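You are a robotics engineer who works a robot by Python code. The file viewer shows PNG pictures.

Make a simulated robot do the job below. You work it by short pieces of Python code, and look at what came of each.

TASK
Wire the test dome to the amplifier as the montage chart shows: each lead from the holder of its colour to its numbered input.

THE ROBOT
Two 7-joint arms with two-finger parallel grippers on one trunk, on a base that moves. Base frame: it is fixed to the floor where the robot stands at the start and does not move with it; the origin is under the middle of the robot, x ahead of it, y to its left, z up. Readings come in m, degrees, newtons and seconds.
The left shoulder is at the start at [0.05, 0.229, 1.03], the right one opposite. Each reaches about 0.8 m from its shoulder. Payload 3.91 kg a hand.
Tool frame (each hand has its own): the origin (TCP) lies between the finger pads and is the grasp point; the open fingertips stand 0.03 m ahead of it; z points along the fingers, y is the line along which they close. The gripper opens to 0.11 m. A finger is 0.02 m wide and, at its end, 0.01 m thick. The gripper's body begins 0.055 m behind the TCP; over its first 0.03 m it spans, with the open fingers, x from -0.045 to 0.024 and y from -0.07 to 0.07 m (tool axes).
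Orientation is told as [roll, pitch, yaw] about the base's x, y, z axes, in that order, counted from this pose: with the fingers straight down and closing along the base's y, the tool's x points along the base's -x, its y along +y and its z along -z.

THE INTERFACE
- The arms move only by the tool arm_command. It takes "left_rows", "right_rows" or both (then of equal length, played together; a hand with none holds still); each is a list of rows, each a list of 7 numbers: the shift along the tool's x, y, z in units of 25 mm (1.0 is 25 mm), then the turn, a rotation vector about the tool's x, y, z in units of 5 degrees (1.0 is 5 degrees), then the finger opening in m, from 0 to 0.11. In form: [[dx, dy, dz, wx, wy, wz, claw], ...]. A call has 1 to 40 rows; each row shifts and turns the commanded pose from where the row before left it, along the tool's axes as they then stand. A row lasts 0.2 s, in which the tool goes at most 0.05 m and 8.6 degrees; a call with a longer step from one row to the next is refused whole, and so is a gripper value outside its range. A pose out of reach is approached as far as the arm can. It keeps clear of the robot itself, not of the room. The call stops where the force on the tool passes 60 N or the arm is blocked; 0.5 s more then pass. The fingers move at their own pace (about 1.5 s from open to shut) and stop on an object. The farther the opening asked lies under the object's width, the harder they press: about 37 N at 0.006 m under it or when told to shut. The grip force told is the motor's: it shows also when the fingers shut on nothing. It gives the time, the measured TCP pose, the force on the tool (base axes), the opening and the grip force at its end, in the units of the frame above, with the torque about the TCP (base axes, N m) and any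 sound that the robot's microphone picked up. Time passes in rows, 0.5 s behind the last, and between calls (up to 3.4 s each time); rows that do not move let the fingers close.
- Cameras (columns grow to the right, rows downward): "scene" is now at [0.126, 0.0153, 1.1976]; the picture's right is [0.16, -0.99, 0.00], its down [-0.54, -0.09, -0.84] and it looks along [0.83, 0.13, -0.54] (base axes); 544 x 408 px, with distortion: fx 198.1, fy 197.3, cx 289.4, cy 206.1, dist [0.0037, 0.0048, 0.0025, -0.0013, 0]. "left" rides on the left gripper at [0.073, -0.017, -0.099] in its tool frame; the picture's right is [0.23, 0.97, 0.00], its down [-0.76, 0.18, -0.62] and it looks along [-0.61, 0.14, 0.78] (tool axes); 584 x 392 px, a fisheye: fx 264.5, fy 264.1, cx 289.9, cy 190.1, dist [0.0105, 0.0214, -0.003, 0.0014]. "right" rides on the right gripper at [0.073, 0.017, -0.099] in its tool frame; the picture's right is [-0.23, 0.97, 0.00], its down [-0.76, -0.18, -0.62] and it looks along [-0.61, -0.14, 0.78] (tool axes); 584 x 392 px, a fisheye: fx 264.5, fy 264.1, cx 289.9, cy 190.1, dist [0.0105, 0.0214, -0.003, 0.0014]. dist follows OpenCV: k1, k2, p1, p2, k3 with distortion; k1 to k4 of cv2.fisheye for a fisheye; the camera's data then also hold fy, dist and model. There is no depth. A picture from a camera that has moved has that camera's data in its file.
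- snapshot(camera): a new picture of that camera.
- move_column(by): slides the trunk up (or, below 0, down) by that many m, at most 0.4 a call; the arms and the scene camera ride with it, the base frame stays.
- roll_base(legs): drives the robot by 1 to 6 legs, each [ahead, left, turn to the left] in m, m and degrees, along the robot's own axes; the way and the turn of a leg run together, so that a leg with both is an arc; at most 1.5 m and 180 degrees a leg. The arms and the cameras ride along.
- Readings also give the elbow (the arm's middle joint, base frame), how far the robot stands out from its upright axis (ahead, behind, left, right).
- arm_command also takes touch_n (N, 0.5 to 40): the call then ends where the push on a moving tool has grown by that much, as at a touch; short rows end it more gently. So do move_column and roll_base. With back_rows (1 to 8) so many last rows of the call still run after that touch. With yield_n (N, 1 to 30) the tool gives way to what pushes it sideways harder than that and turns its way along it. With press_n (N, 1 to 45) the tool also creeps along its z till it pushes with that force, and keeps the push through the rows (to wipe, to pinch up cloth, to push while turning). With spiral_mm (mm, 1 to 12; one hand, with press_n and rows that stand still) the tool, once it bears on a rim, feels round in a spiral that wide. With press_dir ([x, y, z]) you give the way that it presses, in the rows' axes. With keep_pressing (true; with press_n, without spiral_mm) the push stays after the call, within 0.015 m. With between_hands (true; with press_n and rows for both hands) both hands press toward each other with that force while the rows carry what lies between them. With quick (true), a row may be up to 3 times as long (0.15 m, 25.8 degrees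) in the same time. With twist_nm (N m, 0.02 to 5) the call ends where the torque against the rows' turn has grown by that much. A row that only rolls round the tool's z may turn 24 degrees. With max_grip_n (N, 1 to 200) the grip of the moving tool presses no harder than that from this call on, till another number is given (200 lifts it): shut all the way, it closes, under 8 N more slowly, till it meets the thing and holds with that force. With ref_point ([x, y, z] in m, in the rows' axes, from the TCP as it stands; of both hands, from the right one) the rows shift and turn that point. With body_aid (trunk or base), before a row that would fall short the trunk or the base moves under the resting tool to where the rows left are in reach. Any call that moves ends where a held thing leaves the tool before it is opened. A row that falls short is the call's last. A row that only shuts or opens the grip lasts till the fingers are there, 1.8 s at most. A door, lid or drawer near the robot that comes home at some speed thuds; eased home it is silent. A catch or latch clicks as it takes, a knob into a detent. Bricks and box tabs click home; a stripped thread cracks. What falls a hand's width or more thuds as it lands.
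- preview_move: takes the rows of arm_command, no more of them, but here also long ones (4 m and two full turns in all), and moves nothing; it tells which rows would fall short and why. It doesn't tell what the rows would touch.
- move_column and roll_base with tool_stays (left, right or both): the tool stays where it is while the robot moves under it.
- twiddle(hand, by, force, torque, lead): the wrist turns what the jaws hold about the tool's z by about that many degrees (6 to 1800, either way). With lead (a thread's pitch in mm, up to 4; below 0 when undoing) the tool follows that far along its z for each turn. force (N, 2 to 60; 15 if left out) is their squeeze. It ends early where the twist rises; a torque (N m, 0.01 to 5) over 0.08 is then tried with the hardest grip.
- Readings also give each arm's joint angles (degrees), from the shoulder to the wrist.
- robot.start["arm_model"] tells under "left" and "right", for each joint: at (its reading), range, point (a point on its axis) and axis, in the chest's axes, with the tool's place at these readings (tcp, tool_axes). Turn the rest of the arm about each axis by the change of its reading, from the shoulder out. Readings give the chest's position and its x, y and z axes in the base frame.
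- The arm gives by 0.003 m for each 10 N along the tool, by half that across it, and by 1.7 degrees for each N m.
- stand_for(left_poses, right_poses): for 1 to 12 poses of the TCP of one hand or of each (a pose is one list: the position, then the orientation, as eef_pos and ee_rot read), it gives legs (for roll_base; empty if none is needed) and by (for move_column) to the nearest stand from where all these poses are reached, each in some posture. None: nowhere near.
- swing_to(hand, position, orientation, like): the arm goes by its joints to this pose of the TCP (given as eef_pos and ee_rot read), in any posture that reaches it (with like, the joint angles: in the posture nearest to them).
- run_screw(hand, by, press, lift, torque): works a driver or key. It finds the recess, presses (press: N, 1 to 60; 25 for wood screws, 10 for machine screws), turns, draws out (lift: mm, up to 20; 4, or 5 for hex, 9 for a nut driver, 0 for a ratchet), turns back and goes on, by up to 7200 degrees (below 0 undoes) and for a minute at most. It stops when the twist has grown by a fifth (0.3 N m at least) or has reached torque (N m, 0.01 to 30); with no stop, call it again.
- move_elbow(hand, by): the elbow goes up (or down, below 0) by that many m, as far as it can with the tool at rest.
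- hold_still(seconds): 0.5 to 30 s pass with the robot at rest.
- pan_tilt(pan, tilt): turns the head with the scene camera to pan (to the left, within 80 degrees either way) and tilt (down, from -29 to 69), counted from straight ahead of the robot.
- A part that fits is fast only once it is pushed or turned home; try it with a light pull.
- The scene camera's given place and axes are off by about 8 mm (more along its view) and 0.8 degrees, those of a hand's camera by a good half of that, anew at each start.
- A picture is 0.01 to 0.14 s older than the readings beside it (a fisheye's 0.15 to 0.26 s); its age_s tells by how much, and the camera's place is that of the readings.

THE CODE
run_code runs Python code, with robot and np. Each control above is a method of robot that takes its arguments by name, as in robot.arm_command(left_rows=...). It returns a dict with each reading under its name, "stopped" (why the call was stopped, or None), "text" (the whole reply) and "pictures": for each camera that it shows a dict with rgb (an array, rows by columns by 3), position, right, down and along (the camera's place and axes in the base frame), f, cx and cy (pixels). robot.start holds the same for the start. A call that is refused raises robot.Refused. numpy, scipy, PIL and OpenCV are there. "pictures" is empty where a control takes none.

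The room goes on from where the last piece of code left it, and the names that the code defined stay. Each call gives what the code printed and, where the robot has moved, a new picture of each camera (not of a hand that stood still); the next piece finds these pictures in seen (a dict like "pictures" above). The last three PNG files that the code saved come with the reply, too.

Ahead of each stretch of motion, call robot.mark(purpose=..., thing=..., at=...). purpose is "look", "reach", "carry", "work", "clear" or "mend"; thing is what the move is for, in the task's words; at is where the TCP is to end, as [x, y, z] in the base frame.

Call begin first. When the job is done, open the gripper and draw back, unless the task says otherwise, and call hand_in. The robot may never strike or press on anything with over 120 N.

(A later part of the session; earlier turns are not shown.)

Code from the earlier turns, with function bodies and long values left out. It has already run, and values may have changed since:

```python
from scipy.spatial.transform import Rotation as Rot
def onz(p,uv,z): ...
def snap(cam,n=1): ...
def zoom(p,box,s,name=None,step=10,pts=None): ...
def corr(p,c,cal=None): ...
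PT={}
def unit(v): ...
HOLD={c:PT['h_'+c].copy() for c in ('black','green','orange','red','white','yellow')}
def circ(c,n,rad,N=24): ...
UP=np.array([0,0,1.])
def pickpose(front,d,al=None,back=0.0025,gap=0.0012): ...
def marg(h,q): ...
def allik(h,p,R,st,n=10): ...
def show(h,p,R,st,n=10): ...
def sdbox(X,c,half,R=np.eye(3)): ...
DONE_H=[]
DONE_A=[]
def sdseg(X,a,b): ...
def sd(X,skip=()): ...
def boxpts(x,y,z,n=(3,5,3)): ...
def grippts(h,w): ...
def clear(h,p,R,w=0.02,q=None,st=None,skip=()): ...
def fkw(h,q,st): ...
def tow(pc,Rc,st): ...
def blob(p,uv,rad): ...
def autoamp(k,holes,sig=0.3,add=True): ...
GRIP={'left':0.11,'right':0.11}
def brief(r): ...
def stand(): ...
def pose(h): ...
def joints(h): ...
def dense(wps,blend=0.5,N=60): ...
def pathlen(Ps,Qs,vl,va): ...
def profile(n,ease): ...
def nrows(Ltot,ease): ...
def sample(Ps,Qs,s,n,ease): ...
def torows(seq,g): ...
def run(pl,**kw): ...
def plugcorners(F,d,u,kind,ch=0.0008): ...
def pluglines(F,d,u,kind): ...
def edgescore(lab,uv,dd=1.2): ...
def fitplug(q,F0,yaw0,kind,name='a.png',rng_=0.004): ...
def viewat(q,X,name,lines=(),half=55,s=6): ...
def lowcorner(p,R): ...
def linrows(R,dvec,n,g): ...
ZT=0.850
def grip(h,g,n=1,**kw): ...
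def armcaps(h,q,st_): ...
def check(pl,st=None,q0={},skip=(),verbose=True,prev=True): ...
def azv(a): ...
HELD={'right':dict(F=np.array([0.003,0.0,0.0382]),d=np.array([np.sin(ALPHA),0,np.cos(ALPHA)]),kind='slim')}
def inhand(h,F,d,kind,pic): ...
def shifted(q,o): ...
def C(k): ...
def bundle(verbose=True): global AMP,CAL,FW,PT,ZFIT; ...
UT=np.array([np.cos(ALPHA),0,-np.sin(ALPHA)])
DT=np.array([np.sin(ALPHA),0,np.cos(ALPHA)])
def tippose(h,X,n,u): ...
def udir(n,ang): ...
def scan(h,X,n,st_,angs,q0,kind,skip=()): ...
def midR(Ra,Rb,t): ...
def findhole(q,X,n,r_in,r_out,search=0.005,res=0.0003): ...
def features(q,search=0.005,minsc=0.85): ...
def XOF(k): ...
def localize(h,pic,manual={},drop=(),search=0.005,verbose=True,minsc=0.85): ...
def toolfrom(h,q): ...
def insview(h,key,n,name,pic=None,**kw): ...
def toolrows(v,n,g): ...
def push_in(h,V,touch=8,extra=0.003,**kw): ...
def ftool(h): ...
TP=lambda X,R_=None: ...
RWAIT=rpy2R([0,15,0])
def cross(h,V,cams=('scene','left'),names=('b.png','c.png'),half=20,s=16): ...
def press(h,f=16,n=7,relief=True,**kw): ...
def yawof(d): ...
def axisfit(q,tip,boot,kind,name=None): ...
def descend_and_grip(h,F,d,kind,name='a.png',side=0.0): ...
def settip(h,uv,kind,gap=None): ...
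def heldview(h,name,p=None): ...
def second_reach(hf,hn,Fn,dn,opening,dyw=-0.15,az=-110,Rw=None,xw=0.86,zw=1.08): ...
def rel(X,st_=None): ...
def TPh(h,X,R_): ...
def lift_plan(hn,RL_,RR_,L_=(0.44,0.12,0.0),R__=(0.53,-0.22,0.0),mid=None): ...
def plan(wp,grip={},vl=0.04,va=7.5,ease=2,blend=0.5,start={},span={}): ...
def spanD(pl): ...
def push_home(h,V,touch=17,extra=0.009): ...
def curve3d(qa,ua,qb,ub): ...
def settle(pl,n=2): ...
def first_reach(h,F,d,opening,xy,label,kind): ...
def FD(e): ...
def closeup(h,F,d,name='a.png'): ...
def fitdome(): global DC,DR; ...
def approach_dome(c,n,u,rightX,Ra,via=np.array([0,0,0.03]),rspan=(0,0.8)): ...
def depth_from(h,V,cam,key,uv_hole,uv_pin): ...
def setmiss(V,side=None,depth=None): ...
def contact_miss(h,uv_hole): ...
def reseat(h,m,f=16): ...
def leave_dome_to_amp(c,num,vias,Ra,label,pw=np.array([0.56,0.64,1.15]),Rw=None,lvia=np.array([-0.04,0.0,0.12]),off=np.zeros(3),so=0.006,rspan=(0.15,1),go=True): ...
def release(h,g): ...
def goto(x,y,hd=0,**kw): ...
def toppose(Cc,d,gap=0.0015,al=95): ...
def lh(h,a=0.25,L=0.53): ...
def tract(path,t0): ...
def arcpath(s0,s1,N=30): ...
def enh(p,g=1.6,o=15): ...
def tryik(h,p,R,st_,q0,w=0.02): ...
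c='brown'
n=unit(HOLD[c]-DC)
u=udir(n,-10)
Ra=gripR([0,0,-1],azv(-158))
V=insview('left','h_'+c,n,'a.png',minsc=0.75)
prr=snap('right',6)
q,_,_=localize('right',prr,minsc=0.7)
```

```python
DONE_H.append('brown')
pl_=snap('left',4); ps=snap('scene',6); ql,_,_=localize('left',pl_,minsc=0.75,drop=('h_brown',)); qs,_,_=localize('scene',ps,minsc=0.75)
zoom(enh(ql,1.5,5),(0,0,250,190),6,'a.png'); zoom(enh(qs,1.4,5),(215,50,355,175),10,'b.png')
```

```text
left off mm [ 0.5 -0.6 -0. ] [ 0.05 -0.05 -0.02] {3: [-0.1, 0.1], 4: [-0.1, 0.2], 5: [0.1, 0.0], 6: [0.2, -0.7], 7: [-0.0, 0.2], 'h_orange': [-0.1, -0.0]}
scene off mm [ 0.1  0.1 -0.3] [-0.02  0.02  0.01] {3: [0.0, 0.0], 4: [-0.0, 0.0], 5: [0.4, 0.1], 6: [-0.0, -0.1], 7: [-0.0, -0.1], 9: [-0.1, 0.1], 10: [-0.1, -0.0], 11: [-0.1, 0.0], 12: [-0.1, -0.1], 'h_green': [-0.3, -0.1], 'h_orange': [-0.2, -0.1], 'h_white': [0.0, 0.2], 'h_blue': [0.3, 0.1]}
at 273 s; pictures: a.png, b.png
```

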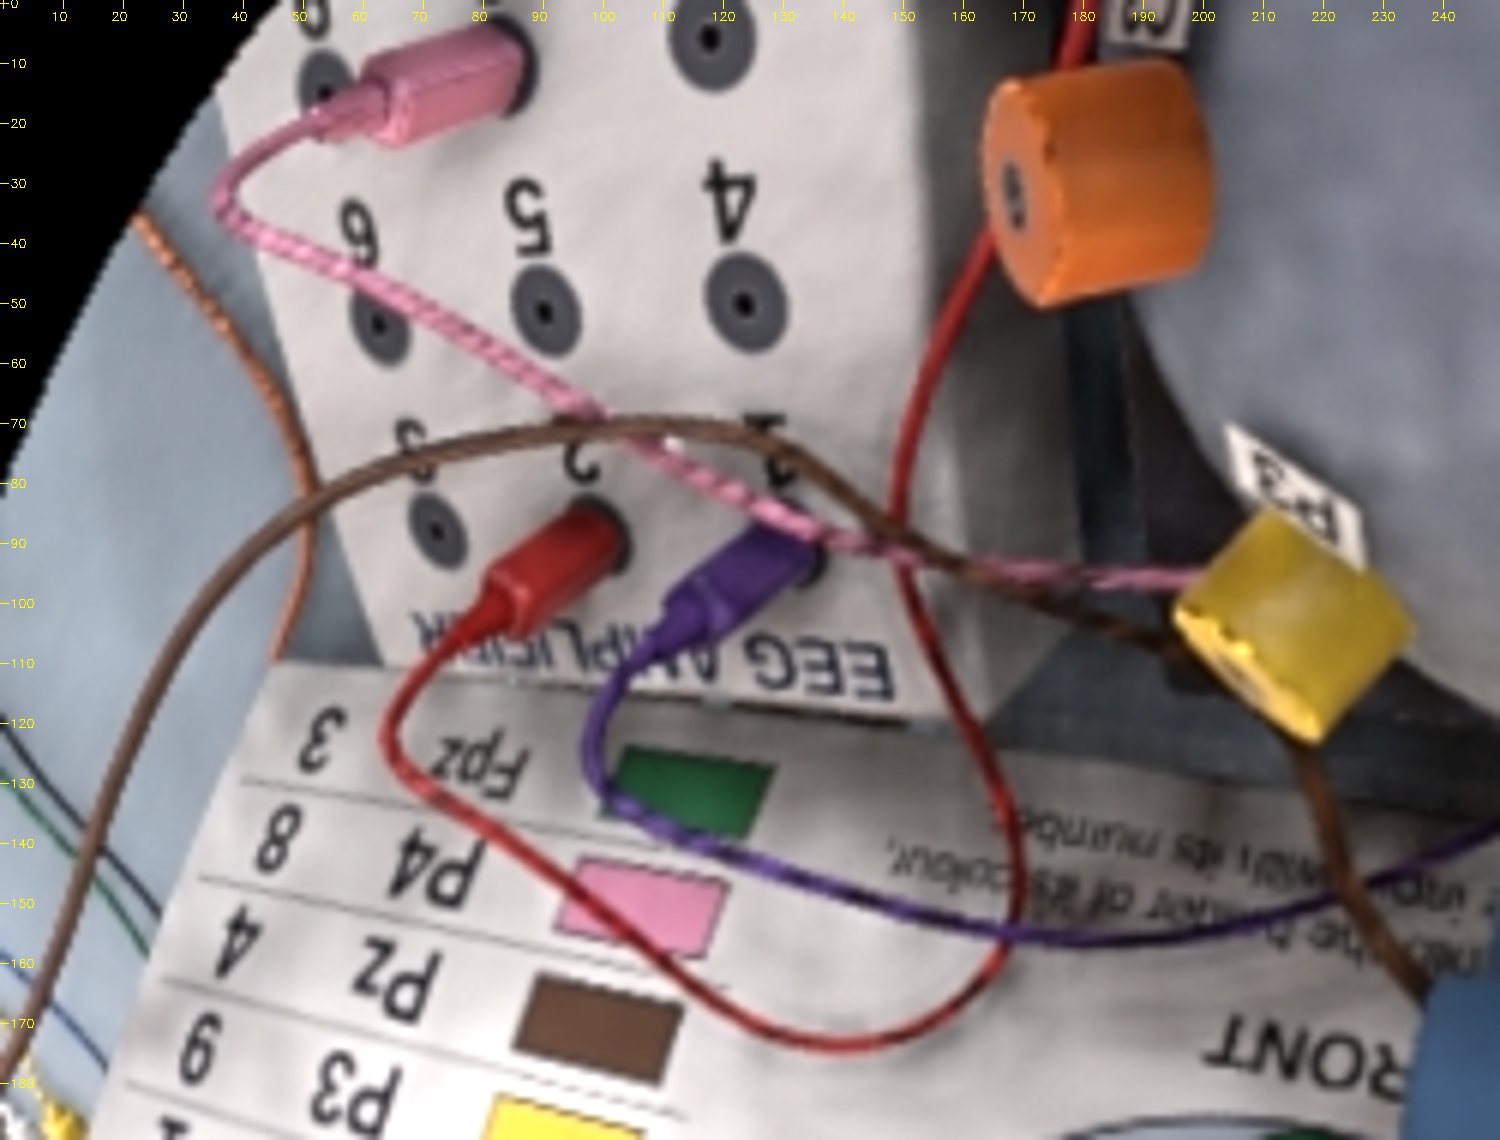

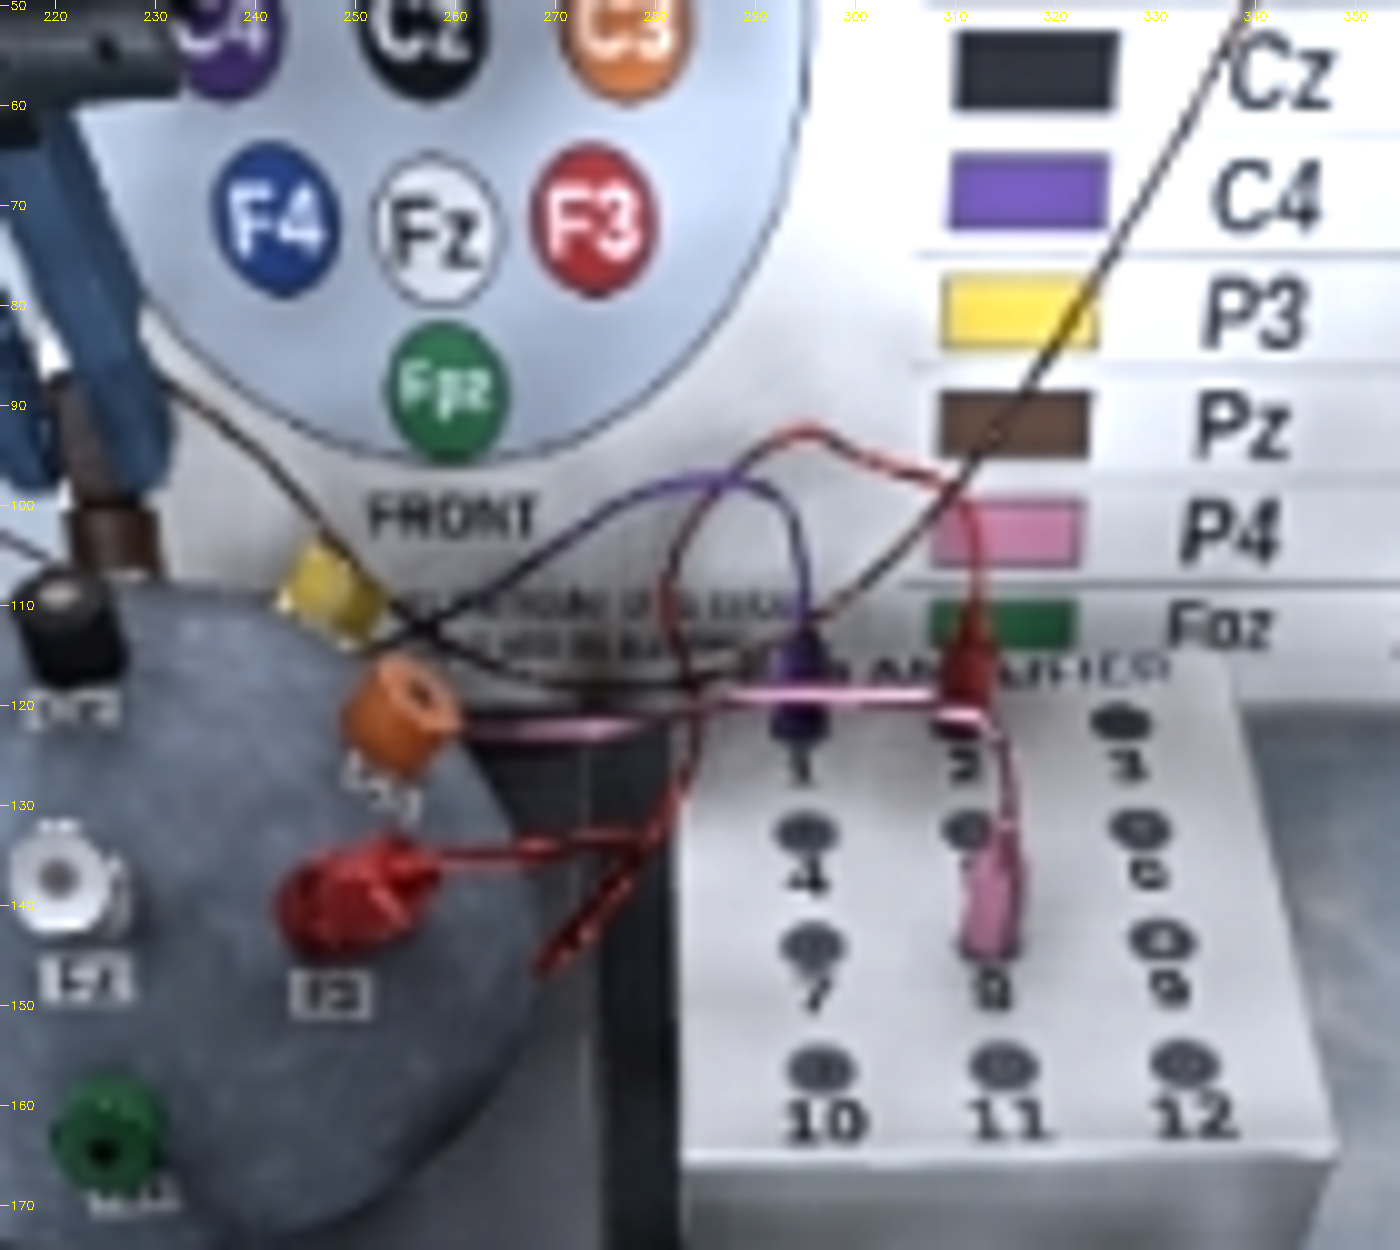

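```python
print('pink\n',curve3d(ql,[(50,19),(37,31),(45,39),(65,49),(85,59),(105,70),(125,83),(145,91),(175,95)],qs,[(315,133),(315,126),(313,121),(308,119),(295,119),(285,119.5),(275,122),(262,122.5)]).round(3))
print('brown\n',curve3d(ql,[(235,163),(217,128),(190,107),(160,95),(130,74),(100,71),(70,76),(40,93),(20,128),(5,170)],qs,[(231,88),(240,96),(250,107),(258,113),(270,118),(285,117.5),(296,112),(308,100),(318,87),(330,66),(338,52),(350,30)]).round(3))
```

```text
pink
 [[0.662 0.41  0.932 0.   ]
 [0.666 0.414 0.949 0.   ]
 [0.675 0.413 0.943 0.   ]
 [0.682 0.441 0.948 0.   ]
 [0.711 0.402 0.895 0.   ]
 [0.707 0.46  0.93  0.   ]
 [0.724 0.468 0.917 0.   ]
 [0.735 0.48  0.907 0.   ]
 [0.742 0.504 0.894 0.   ]]
brown
 [[0.903 0.534 0.788 0.   ]
 [0.728 0.566 0.956 0.   ]
 [0.68  0.577 1.015 0.   ]
 [0.734 0.499 0.913 0.   ]
 [0.708 0.488 0.933 0.   ]
 [0.702 0.468 0.943 0.   ]
 [0.7   0.449 0.956 0.001]
 [0.706 0.431 0.974 0.   ]
 [0.728 0.409 0.989 0.001]
 [0.758 0.386 1.01  0.001]]
at 273 s; pictures: none, as the robot has not moved
```

```python
def dome_to_amp(num,tips,Ra,label,pw=np.array([0.56,0.64,1.15]),Rw=None,lvia=np.array([-0.04,0.0,0.12]),rspan=(0.15,1),lspan=(0,0.7),go=True,vl=0.03):
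    Rw=RWAIT if Rw is None else Rw
    if go:
        robot.mark(purpose="clear",thing=label+" lead's electrode",at=np.round(pw,3).tolist())
        if GRIP['left']==0: r=release('left',0.026)
    p,R=pose('left')
    wpL=[(p-R[:,2]*0.055+R[:,0]*0.005,R),(p+lvia,midR(R,Rw,0.4)),(pw,Rw)]
    wpR=[TPh('right',X,Ra) for X in tips]
    pl=plan({'left':wpL,'right':wpR},vl=vl,span={'right':rspan,'left':lspan})
    if not go: check(pl); return pl
    robot.mark(purpose="carry",thing=label+" lead's plug to input %d"%num,at=wpR[-1][0].round(3).tolist())
    return run(settle(pl))
tips=[(0.795,0.40,1.13),(0.80,0.445,1.06),(0.72,0.452,1.03),(0.675,0.45,0.97),(0.68,0.451,0.915),PT[4]+[0,0,0.007]]
pl=dome_to_amp(4,tips,Ra,'brown',go=False)
```

```text
left rows 19 marg 8 err 0.000 q [ 129.   40. -102.   99.  135. -107.   62.] {'fing': (-0.009, 'hbrown', 0), 'body': (0.069, 'hbrown', 0), 'cam': (0.111, 'hblack', 0), 'arm': (0.114, 'hbrown', 0)}
right rows 19 marg 24 err 0.000 q [ 85.  30. -90. 115.  48. -73.  69.] {'fing': (0.022, 'a8', 17), 'body': (0.033, 'hred', 18), 'cam': (0.068, 'amp', 18), 'arm': (0.094, 'hred', 18)}
arm-arm 0.065 at 8
preview: every row is in reach
at 273 s; pictures: scene
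```

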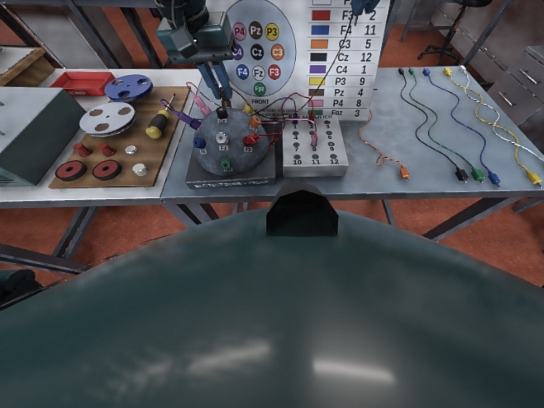

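```python
tips=[(0.795,0.39,1.13),(0.80,0.44,1.06),(0.72,0.452,1.03),(0.66,0.456,0.975),(0.655,0.457,0.903),PT[4]+[0,0,0.007]]
pl=dome_to_amp(4,tips,Ra,'brown',go=False)
r=dome_to_amp(4,tips,Ra,'brown')
V=insview('right',4,UP,'a.png',minsc=0.8)
```

```text
left rows 20 marg 8 err 0.000 q [ 129.   40. -102.   99.  135. -107.   62.] {'fing': (-0.009, 'hbrown', 0), 'body': (0.069, 'hbrown', 0), 'cam': (0.111, 'hblack', 0), 'arm': (0.114, 'hbrown', 0)}
right rows 20 marg 20 err 0.000 q [ 84.  30. -89. 115.  48. -73.  68.] {'fing': (0.021, 'a8', 18), 'body': (0.03, 'hred', 17), 'cam': (0.068, 'amp', 19), 'arm': (0.094, 'hred', 19)}
arm-arm 0.073 at 9
preview: every row is in reach
t=273.4 stopped=None base=[0.1923, 0.4681, -0.2] chest=[0.1936, 0.4683, 1.1206]
 left pos=[0.7221, 0.6153, 1.0047] rot=[-5.4, -6.6, -2.8] F=[0.6, -0.4, -0.3] M=[0.0, 0.0, -0.01] w=0.0259 g=0.1 q=[107, 35, -102, 88, 102, -80, 49]
 right pos=[0.6975, 0.3548, 1.145] rot=[0.1, -40.0, 21.8] F=[-0.1, 0.4, -0.9] M=[-0.04, 0.03, 0.01] w=0.0108 g=36.9 q=[132, 41, -109, 109, 93, -61, 48]
  >left joints allow a turn about the tool's z of: [220.0, -140.0]
t=277.9 stopped=None base=[0.1923, 0.4681, -0.2] chest=[0.1935, 0.4683, 1.1208]
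 left pos=[0.5615, 0.6413, 1.1506] rot=[0.1, 15.3, -0.1] F=[0.1, 0.8, -0.4] M=[0.02, 0.0, -0.02] w=0.0259 g=0.1 q=[123, 41, -94, 99, 132, -111, 64]
 right pos=[0.6813, 0.4435, 0.9463] rot=[-0.1, -40.0, 22.3] F=[-0.1, -1.0, -0.8] M=[0.03, -0.04, 0.05] w=0.0108 g=36.9 q=[114, 22, -122, 114, 56, -50, 88]
  >left joints allow a turn about the tool's z of: [240.0, -130.0]
  >right joints allow a turn about the tool's z of: [170.0, -290.0]
right off mm [-2.  -1.7 -1.2] [0.02 0.14 0.1 ] {3: [0.1, -0.1], 4: [0.4, 0.0], 6: [0.0, -0.1], 7: [-0.3, -0.3], 10: [-0.1, 0.1], 12: [-0.1, 0.0], 'h_orange': [0.1, 0.2]}
box (244, 78, 324, 158) s 8
standoff 0.0055 miss side 0.6 depth -2.6 tilt 0.1
at 278 s; pictures: scene, right, left, a.png
```

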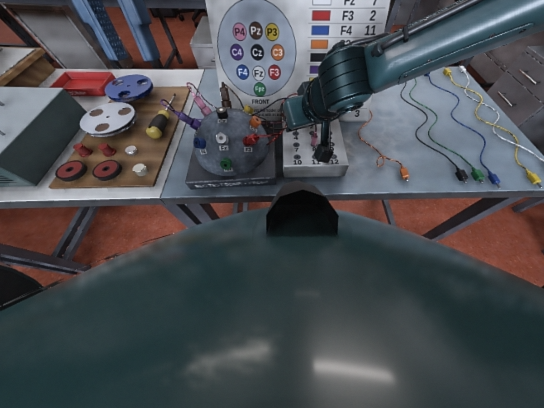

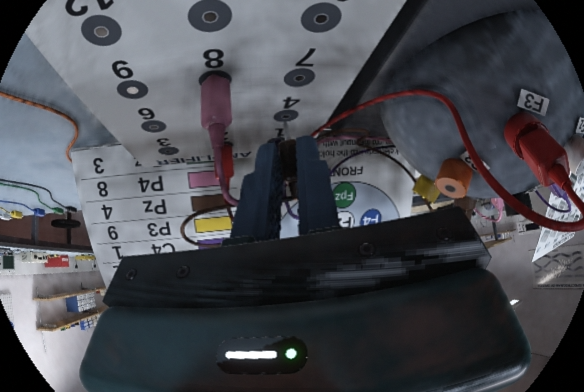

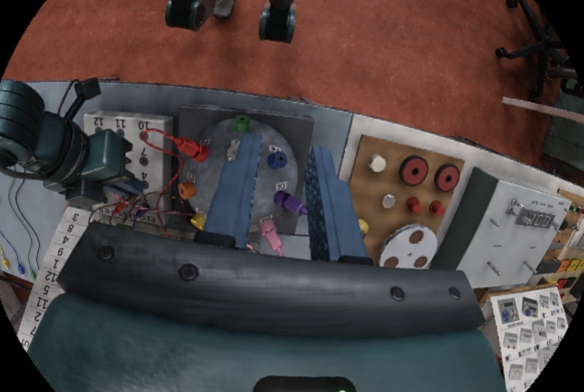

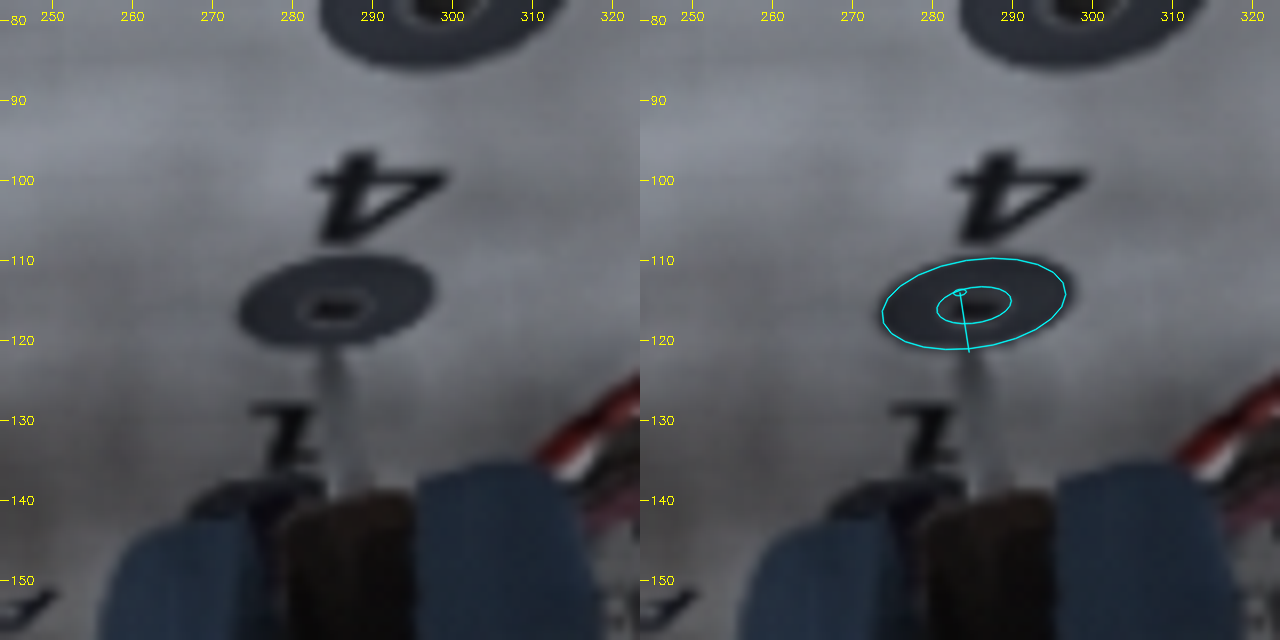

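```python
pll=snap('left',6); q,_,_=localize('left',pll,minsc=0.7)
viewat(enh(q,1.6,5),V['T'],'b.png',pluglines(V['p']+V['R']@HELD['right']['F'],V['R']@DT,V['R']@UT,'slim')+[circ(PT[4],UP,0.0074)],half=22,s=16)
```

```text
left off mm [ 0.4 -0.3  0. ] [-0.04 -0.06  0.06] {4: [0.1, 0.2], 7: [-0.0, 0.1], 10: [0.1, -0.2], 'h_green': [-0.1, -0.0], 'h_orange': [0.1, 0.2], 'h_blue': [-0.1, -0.1]}
box (119, 162, 163, 206) s 16
at 278 s; pictures: b.png
```

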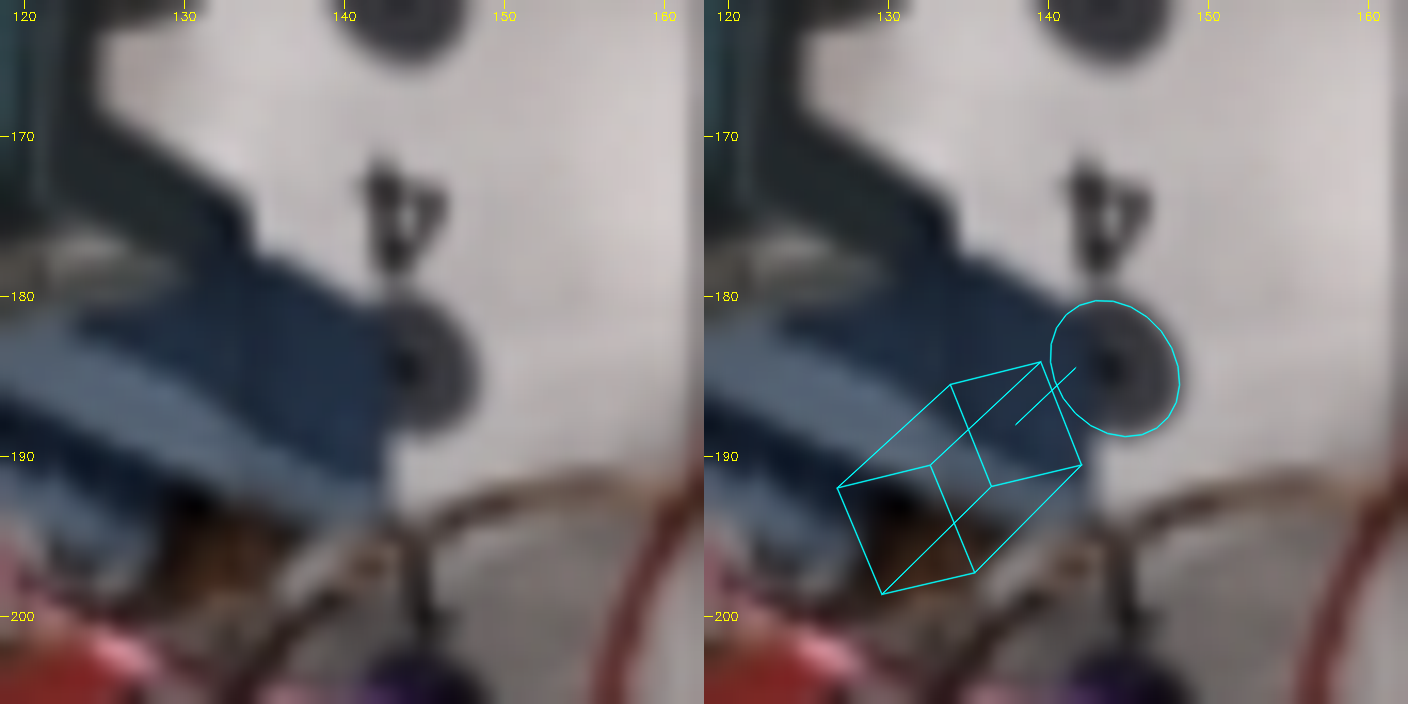

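```python
robot.mark(purpose="work",thing="brown lead's plug into input 4",at=TPh('right',PT[4]-[0,0,0.014],Ra)[0].round(3).tolist())
r=push_home('right',V,touch=16,extra=0.012)
V2=insview('right',4,UP,'a.png',minsc=0.8,drop=(4,))
```

```text
t=282.2 stopped=stopped in row 19 (right hand): the force on the tool changed by as much as was asked; the commanded pose now lies on the row's line, as far along as the tool got base=[0.1923, 0.4681, -0.2] chest=[0.1922, 0.4679, 1.1217]
 left pos=[0.5602, 0.642, 1.1518] rot=[0.1, 15.3, -0.1] F=[0.6, 0.0, -0.2] M=[0.04, 0.03, 0.02] w=0.0259 g=0.1 q=[123, 41, -94, 98, 132, -111, 64]
 right pos=[0.6816, 0.4453, 0.9275] rot=[-0.1, -40.0, 22.2] F=[-4.4, -2.3, 3.9] M=[-0.02, 0.05, 0.01] w=0.0108 g=37.4 q=[110, 22, -122, 114, 53, -51, 89]
  >right joints allow a turn about the tool's z of: [160.0, -290.0]
  >heard: snap
  >stopped in row 19 (right hand): the force on the tool changed by as much as was asked; the commanded pose now lies on the row's line, as far along as the tool got
force along pin 3.9 side -0.5 depth 4.9
right off mm [-2.4 -0.5 -0.3] [-0.06  0.06  0.02] {3: [-0.2, 0.1], 6: [0.1, 0.0], 7: [0.5, -0.3], 9: [-0.2, -0.0], 10: [-0.1, 0.1], 11: [-0.1, 0.1]}
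box (246, 91, 326, 171) s 8
standoff -0.0133 miss side 0.0 depth -1.1 tilt 0.3
at 282 s; pictures: scene, right, a.png
```

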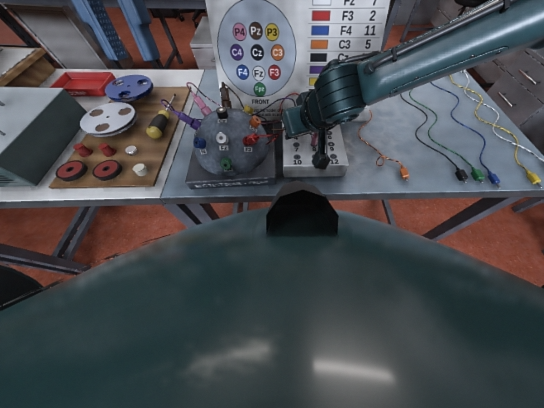

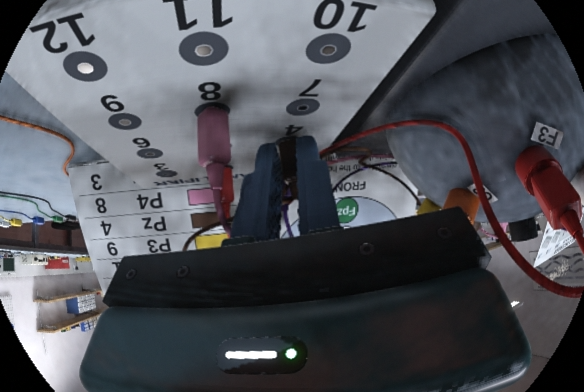

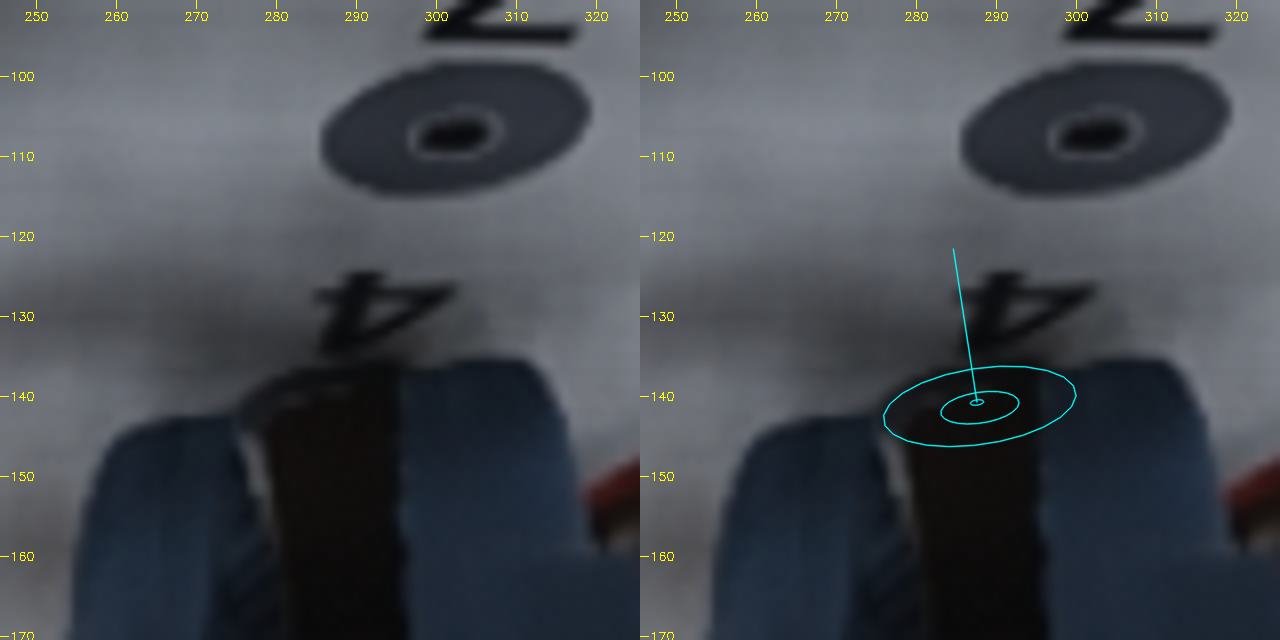

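```python
DONE_A.append(4)
Rfar=pickpose(np.zeros(3),azv(10))[1]
robot.mark(purpose="clear",thing="brown lead's plug",at=[0.75,0.21,1.10])
r=release('right',0.022); p,R=pose('right')
pl=plan({'right':[(p-R[:,2]*0.06+[0,0,0.01],R),(np.array([0.655,0.37,1.08]),midR(R,Rfar,0.2)),(np.array([0.75,0.21,1.10]),Rfar)]},grip={'right':0.024},vl=0.035,va=8)
print(np.degrees(Rot.from_matrix(R.T@Rfar).as_rotvec())); e=check(pl)
```

```text
t=283.2 stopped=None base=[0.1923, 0.4681, -0.2] chest=[0.1935, 0.4672, 1.1199]
 left pos=[0.5624, 0.6416, 1.1508] rot=[0.1, 15.3, -0.1] F=[0.1, 0.0, -0.2] M=[0.0, -0.02, 0.0] w=0.0259 g=0.1 q=[123, 41, -94, 99, 132, -111, 64]
 right pos=[0.6834, 0.4453, 0.9261] rot=[-0.2, -39.9, 22.2] F=[-0.6, 0.3, -0.2] M=[0.0, -0.02, -0.02] w=0.0216 g=0.0 q=[110, 22, -122, 114, 52, -51, 89]
  >right joints allow a turn about the tool's z of: [160.0, -290.0]
[  14.8691   12.7536 -170.2651]
right rows 26 marg 21 err 0.000 q [ 100.   61.  -83.  110.   67.  -65. -136.] {'fing': (0.005, 'a4', 0), 'body': (0.032, 'hred', 0), 'cam': (0.062, 'amp', 0), 'arm': (0.091, 'hred', 0)}
arm-arm 0.140 at 4
preview: every row is in reach
at 283 s; pictures: scene, right
```

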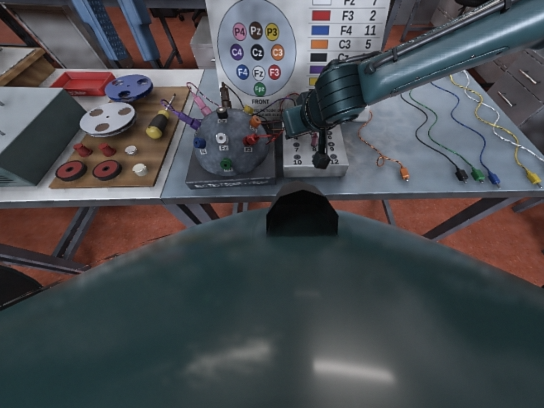

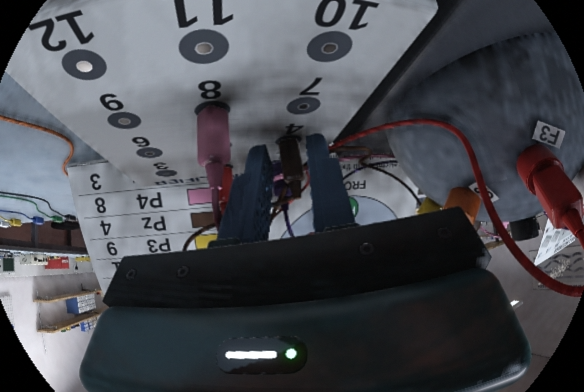

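```python
r=run(pl); 
ps=snap('scene',4); zoom(enh(ps,1.4,5),(185,70,365,190),8,'a.png')
robot.mark(purpose="reach",thing="orange lead's electrode",at=[0.625,0.198,0.878])
r=goto(0.28,0.19,0)
pl_=snap('left',4); ql=corr(pl_,'left'); Fn=np.array([0.588,0.2,ZT+0.007]); dn=azv(180)
viewat(enh(ql,1.3),Fn-dn*0.012,'b.png',pluglines(Fn,dn,UP,'thick'),half=25,s=14)
```

```text
t=288.9 stopped=None base=[0.1923, 0.4681, -0.2] chest=[0.1935, 0.4671, 1.1203]
 left pos=[0.5625, 0.6416, 1.1506] rot=[0.1, 15.3, -0.1] F=[0.7, 0.1, -0.4] M=[0.01, -0.01, 0.0] w=0.0259 g=0.1 q=[123, 41, -94, 99, 132, -111, 64]
 right pos=[0.7505, 0.2102, 1.0973] rot=[-0.1, 49.9, -170.0] F=[-0.4, 0.3, 0.5] M=[-0.01, -0.01, 0.02] w=0.0235 g=0.0 q=[132, 57, -124, 110, 74, -48, -129]
  >right joints allow a turn about the tool's z of: [300.0, -40.0]
t=292.0 stopped=None base=[0.2817, 0.1939, 0.1] chest=[0.2793, 0.1938, 1.1215]
 left pos=[0.6478, 0.3691, 1.1509] rot=[0.1, 15.2, 0.2] F=[-1.0, 0.0, -0.1] M=[0.02, -0.01, -0.01] w=0.0259 g=0.1 q=[123, 41, -94, 99, 132, -111, 64]
 right pos=[0.8386, -0.0607, 1.097] rot=[0.0, 50.0, -169.7] F=[1.4, -0.8, 0.7] M=[-0.01, 0.0, 0.01] w=0.0235 g=0.1 q=[132, 57, -124, 110, 74, -48, -129]
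box (147, 38, 197, 88) s 14
at 292 s; pictures: scene, right, left, a.png, b.png
```

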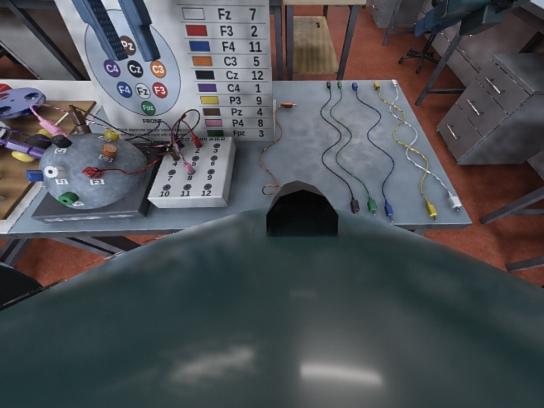

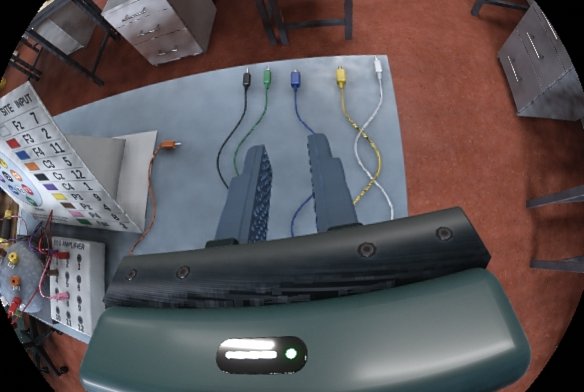

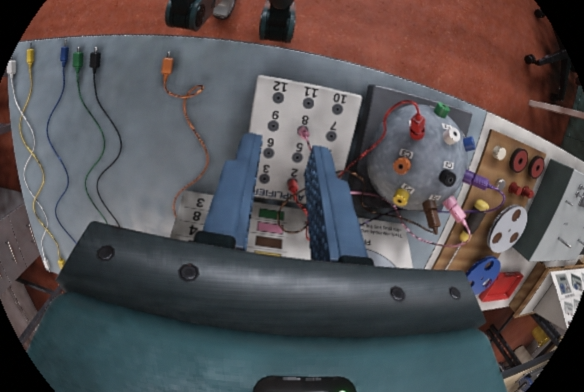

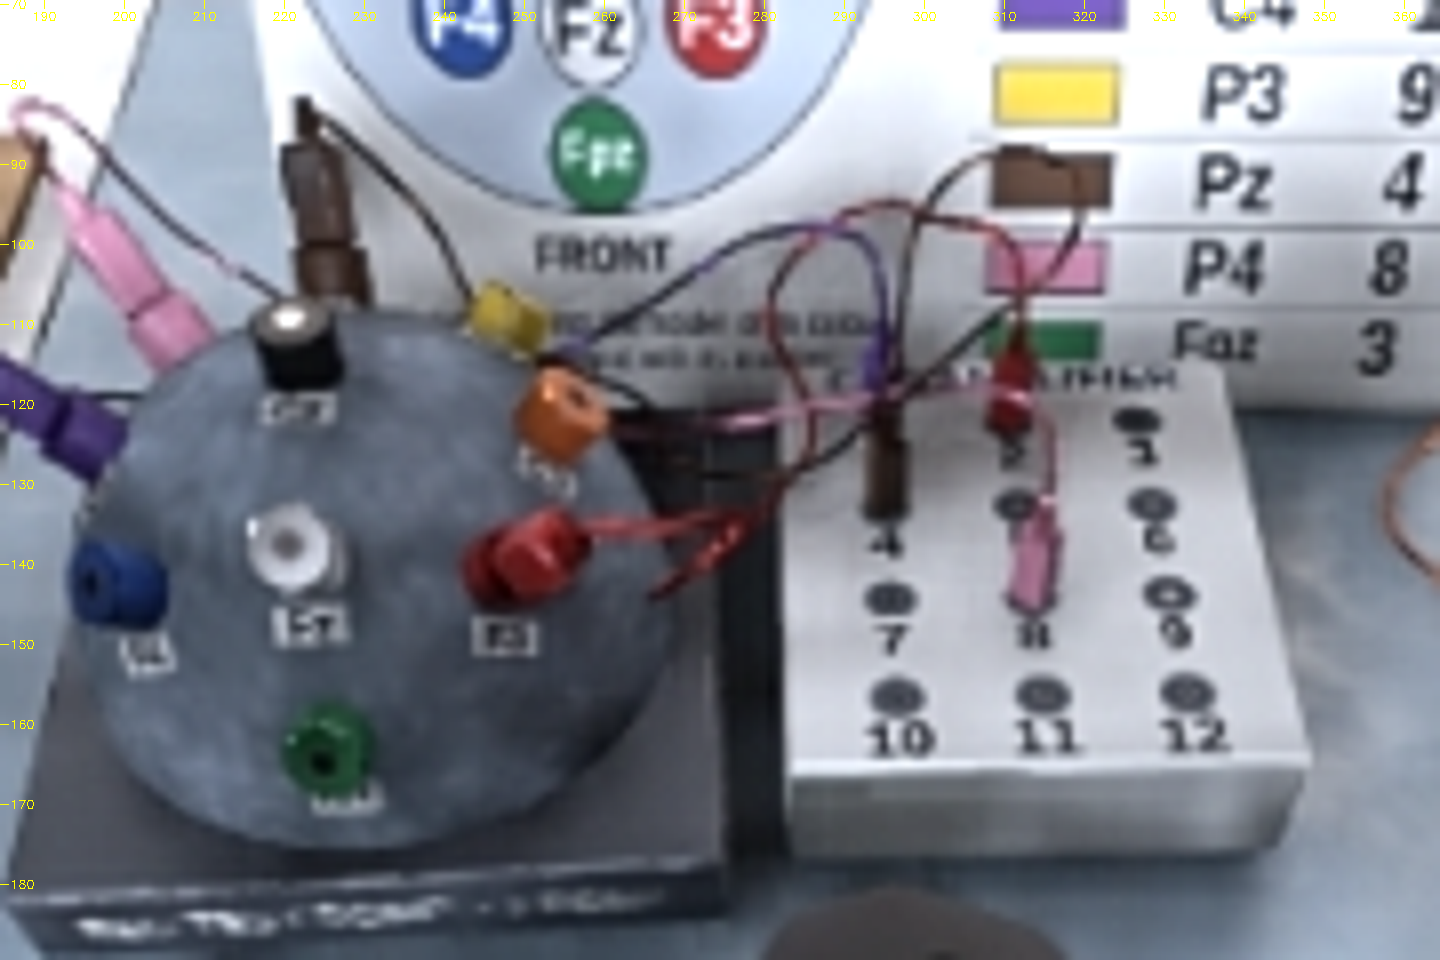

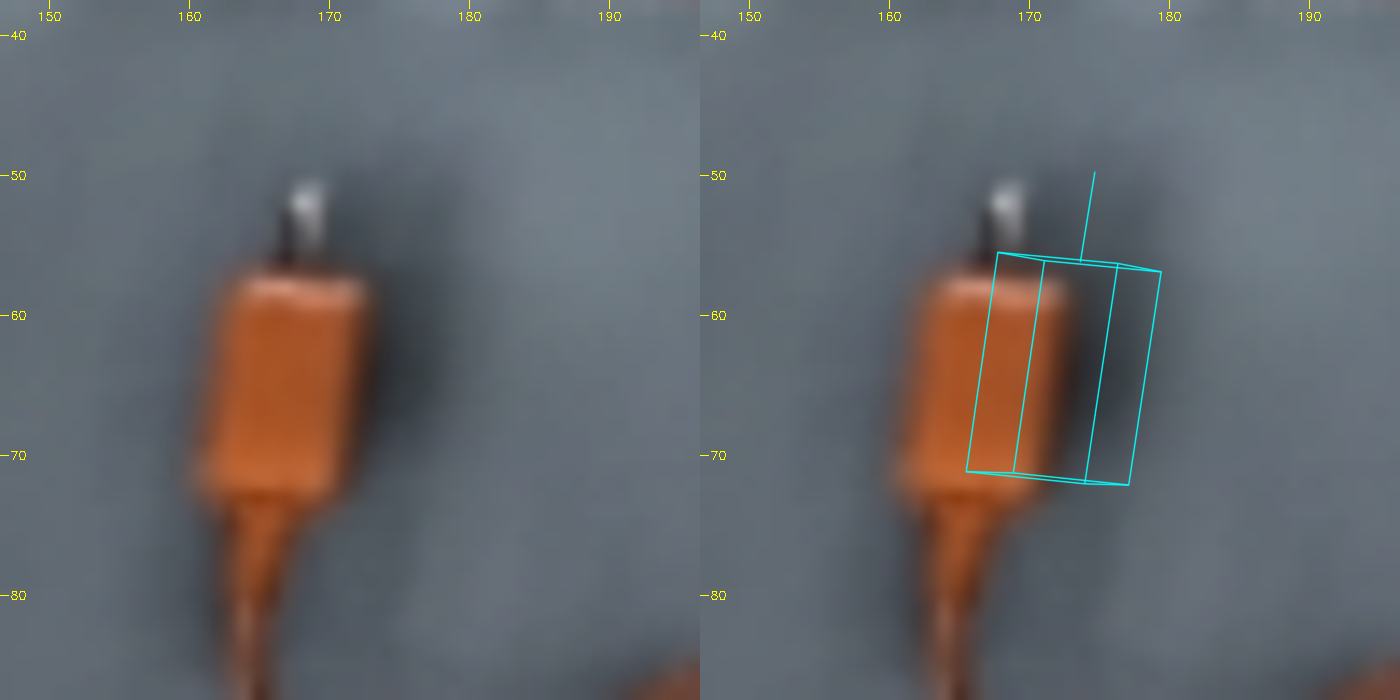

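```python
Fn,dn=axisfit(ql,(168.3,50.5),(164.3,80),'thick')
pn,Rn=pickpose(Fn,dn); pL,RL=pose('left')
wn=[(np.array([0.64,Fn[1]+0.08,1.05]),midR(RL,Rn,0.7)),(pn+np.array([0.008,0.012,0.07]),Rn),(pn+np.array([0.003,0,0.028]),Rn)]
pl=plan({'left':wn},grip={'left':0.024},vl=0.03,va=7); e=check(pl)
tryik('left',pn,Rn,stand(),e['left'],0.024)
```

```text
plug front [0.59   0.1899 0.857 ] yaw -179.6 len 0.0460
left rows 13 marg 8 err 0.000 q [  83.    9.  -97.   75.  131. -101.   67.] {'fing': (0.029, 'table', 12), 'body': (0.057, 'table', 12), 'cam': (0.156, 'table', 12), 'arm': (0.072, 'chart', 12)}
arm-arm 0.156 at 10
preview: every row is in reach
left [0.623 0.19  0.878] [-0. 50.  0.] [  79.    9.  -97.   74.  127. -100.   66.] 0.000 0.0 m 15.0 {'fing': (0.001, 'table'), 'body': (0.029, 'table'), 'cam': (0.128, 'table'), 'arm': (0.061, 'chart')}
at 292 s; pictures: scene
```

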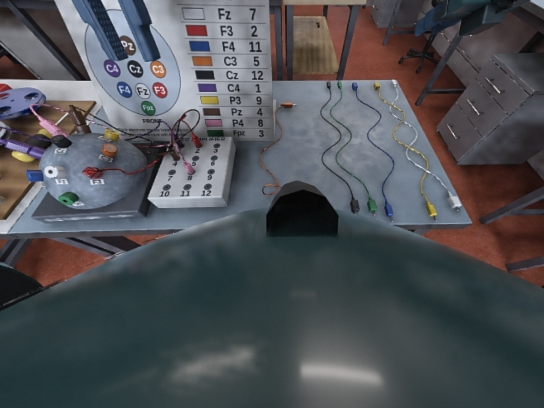

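```python
robot.mark(purpose="reach",thing="orange lead's electrode",at=pn.round(3).tolist())
r=run(settle(pl,1)); pic=closeup('left',Fn,dn)
```

```text
t=295.0 stopped=None base=[0.2817, 0.1937, 0.1] chest=[0.2797, 0.193, 1.1151]
 left pos=[0.6262, 0.1904, 0.9055] rot=[0.4, 49.9, 0.7] F=[0.4, -0.1, 0.3] M=[-0.02, -0.02, 0.01] w=0.0242 g=0.1 q=[89, 9, -105, 76, 138, -97, 64]
 right pos=[0.8391, -0.0604, 1.0969] rot=[0.0, 50.0, -169.7] F=[-0.2, -0.2, -0.4] M=[0.02, -0.01, 0.05] w=0.0235 g=0.0 q=[133, 57, -124, 110, 75, -48, -130]
  >left joints allow a turn about the tool's z of: [250.0, -120.0]
at 295 s; pictures: scene, left, a.png
```

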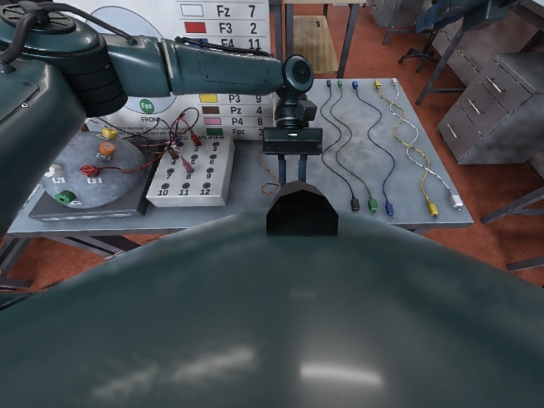

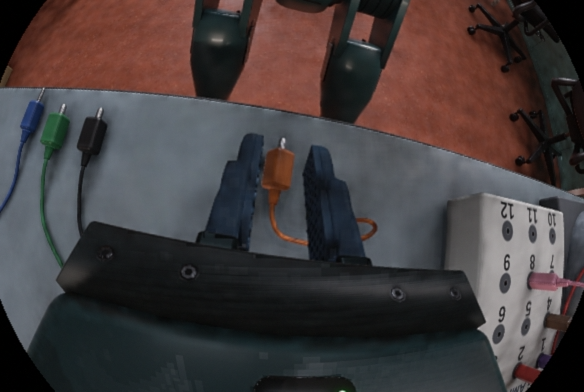

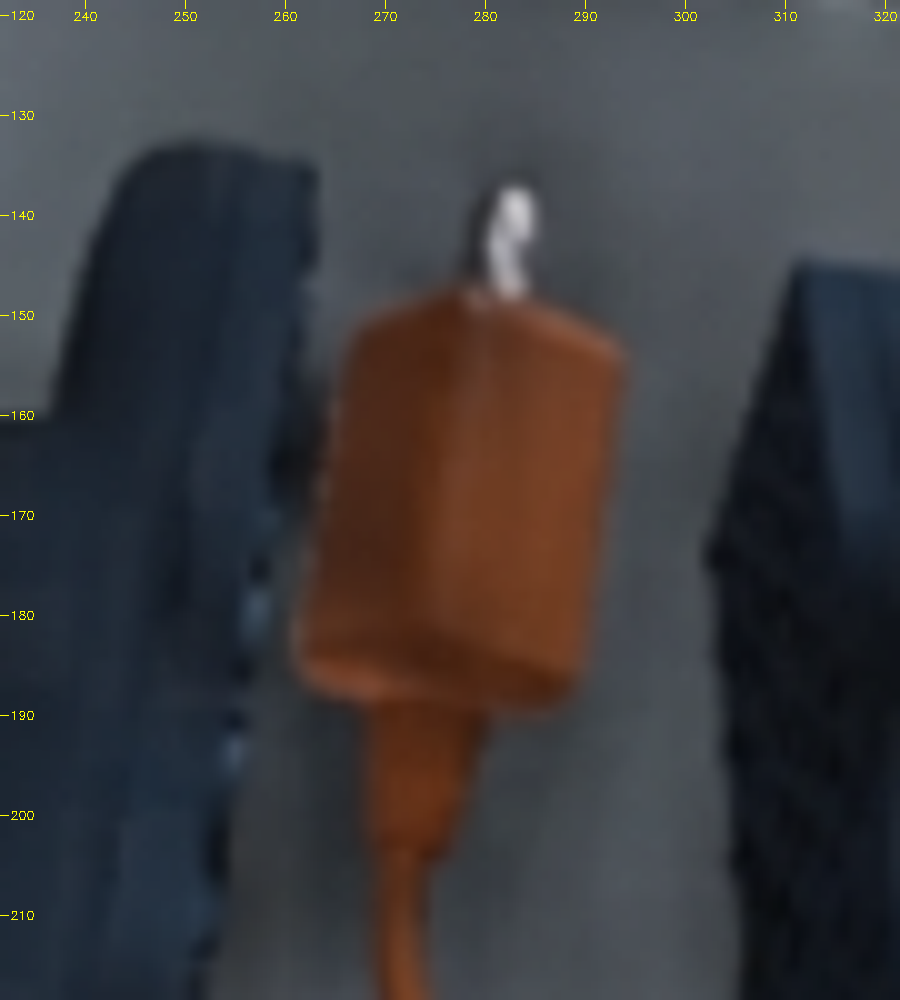

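```python
q=corr(pic,'left'); T_=onz(q,(283.2,137),ZT+0.009); B_=onz(q,(272.3,204),ZT+0.009); dn=unit(T_-B_); Fn=T_-dn*0.01; print(Fn,yawof(dn),np.linalg.norm(T_-B_))
GRIP['left']=0.028
descend_and_grip('left',Fn,dn,'thick')
```

```text
[0.5896 0.1901 0.859 ] 179.92983274042652 0.04571389951600264
t=298.6 stopped=None base=[0.2817, 0.1937, 0.1] chest=[0.2797, 0.193, 1.1151]
 left pos=[0.6234, 0.1905, 0.8767] rot=[-0.3, 50.0, -0.3] F=[-0.7, -0.6, -0.5] M=[0.04, -0.01, 0.01] w=0.0282 g=0.0 q=[86, 8, -106, 75, 136, -96, 62]
 right pos=[0.8392, -0.0604, 1.0969] rot=[-0.1, 50.0, -169.7] F=[0.2, 0.7, 0.3] M=[0.02, 0.04, -0.02] w=0.0235 g=0.0 q=[133, 57, -124, 110, 75, -48, -130]
  >left joints allow a turn about the tool's z of: [240.0, -120.0]
  >a touch in row 12; it went on from row 15
low corner z 0.8498
t=299.6 stopped=None base=[0.2817, 0.1937, 0.1] chest=[0.2797, 0.193, 1.1151]
 left pos=[0.6234, 0.1905, 0.8768] rot=[-0.3, 50.0, -0.3] F=[-0.1, -0.5, -0.2] M=[-0.03, 0.03, 0.01] w=0.0188 g=36.5 q=[86, 8, -106, 75, 136, -96, 62]
 right pos=[0.8392, -0.0604, 1.0969] rot=[-0.1, 50.0, -169.7] F=[0.9, -0.2, -0.1] M=[-0.01, 0.01, 0.03] w=0.0235 g=0.1 q=[133, 57, -124, 110, 75, -48, -130]
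  >left joints allow a turn about the tool's z of: [240.0, -120.0]
left tip [0.0099 0.0001 0.0466] front [0.0035 0.0001 0.039 ]
at 300 s; pictures: scene, left, a.png
```

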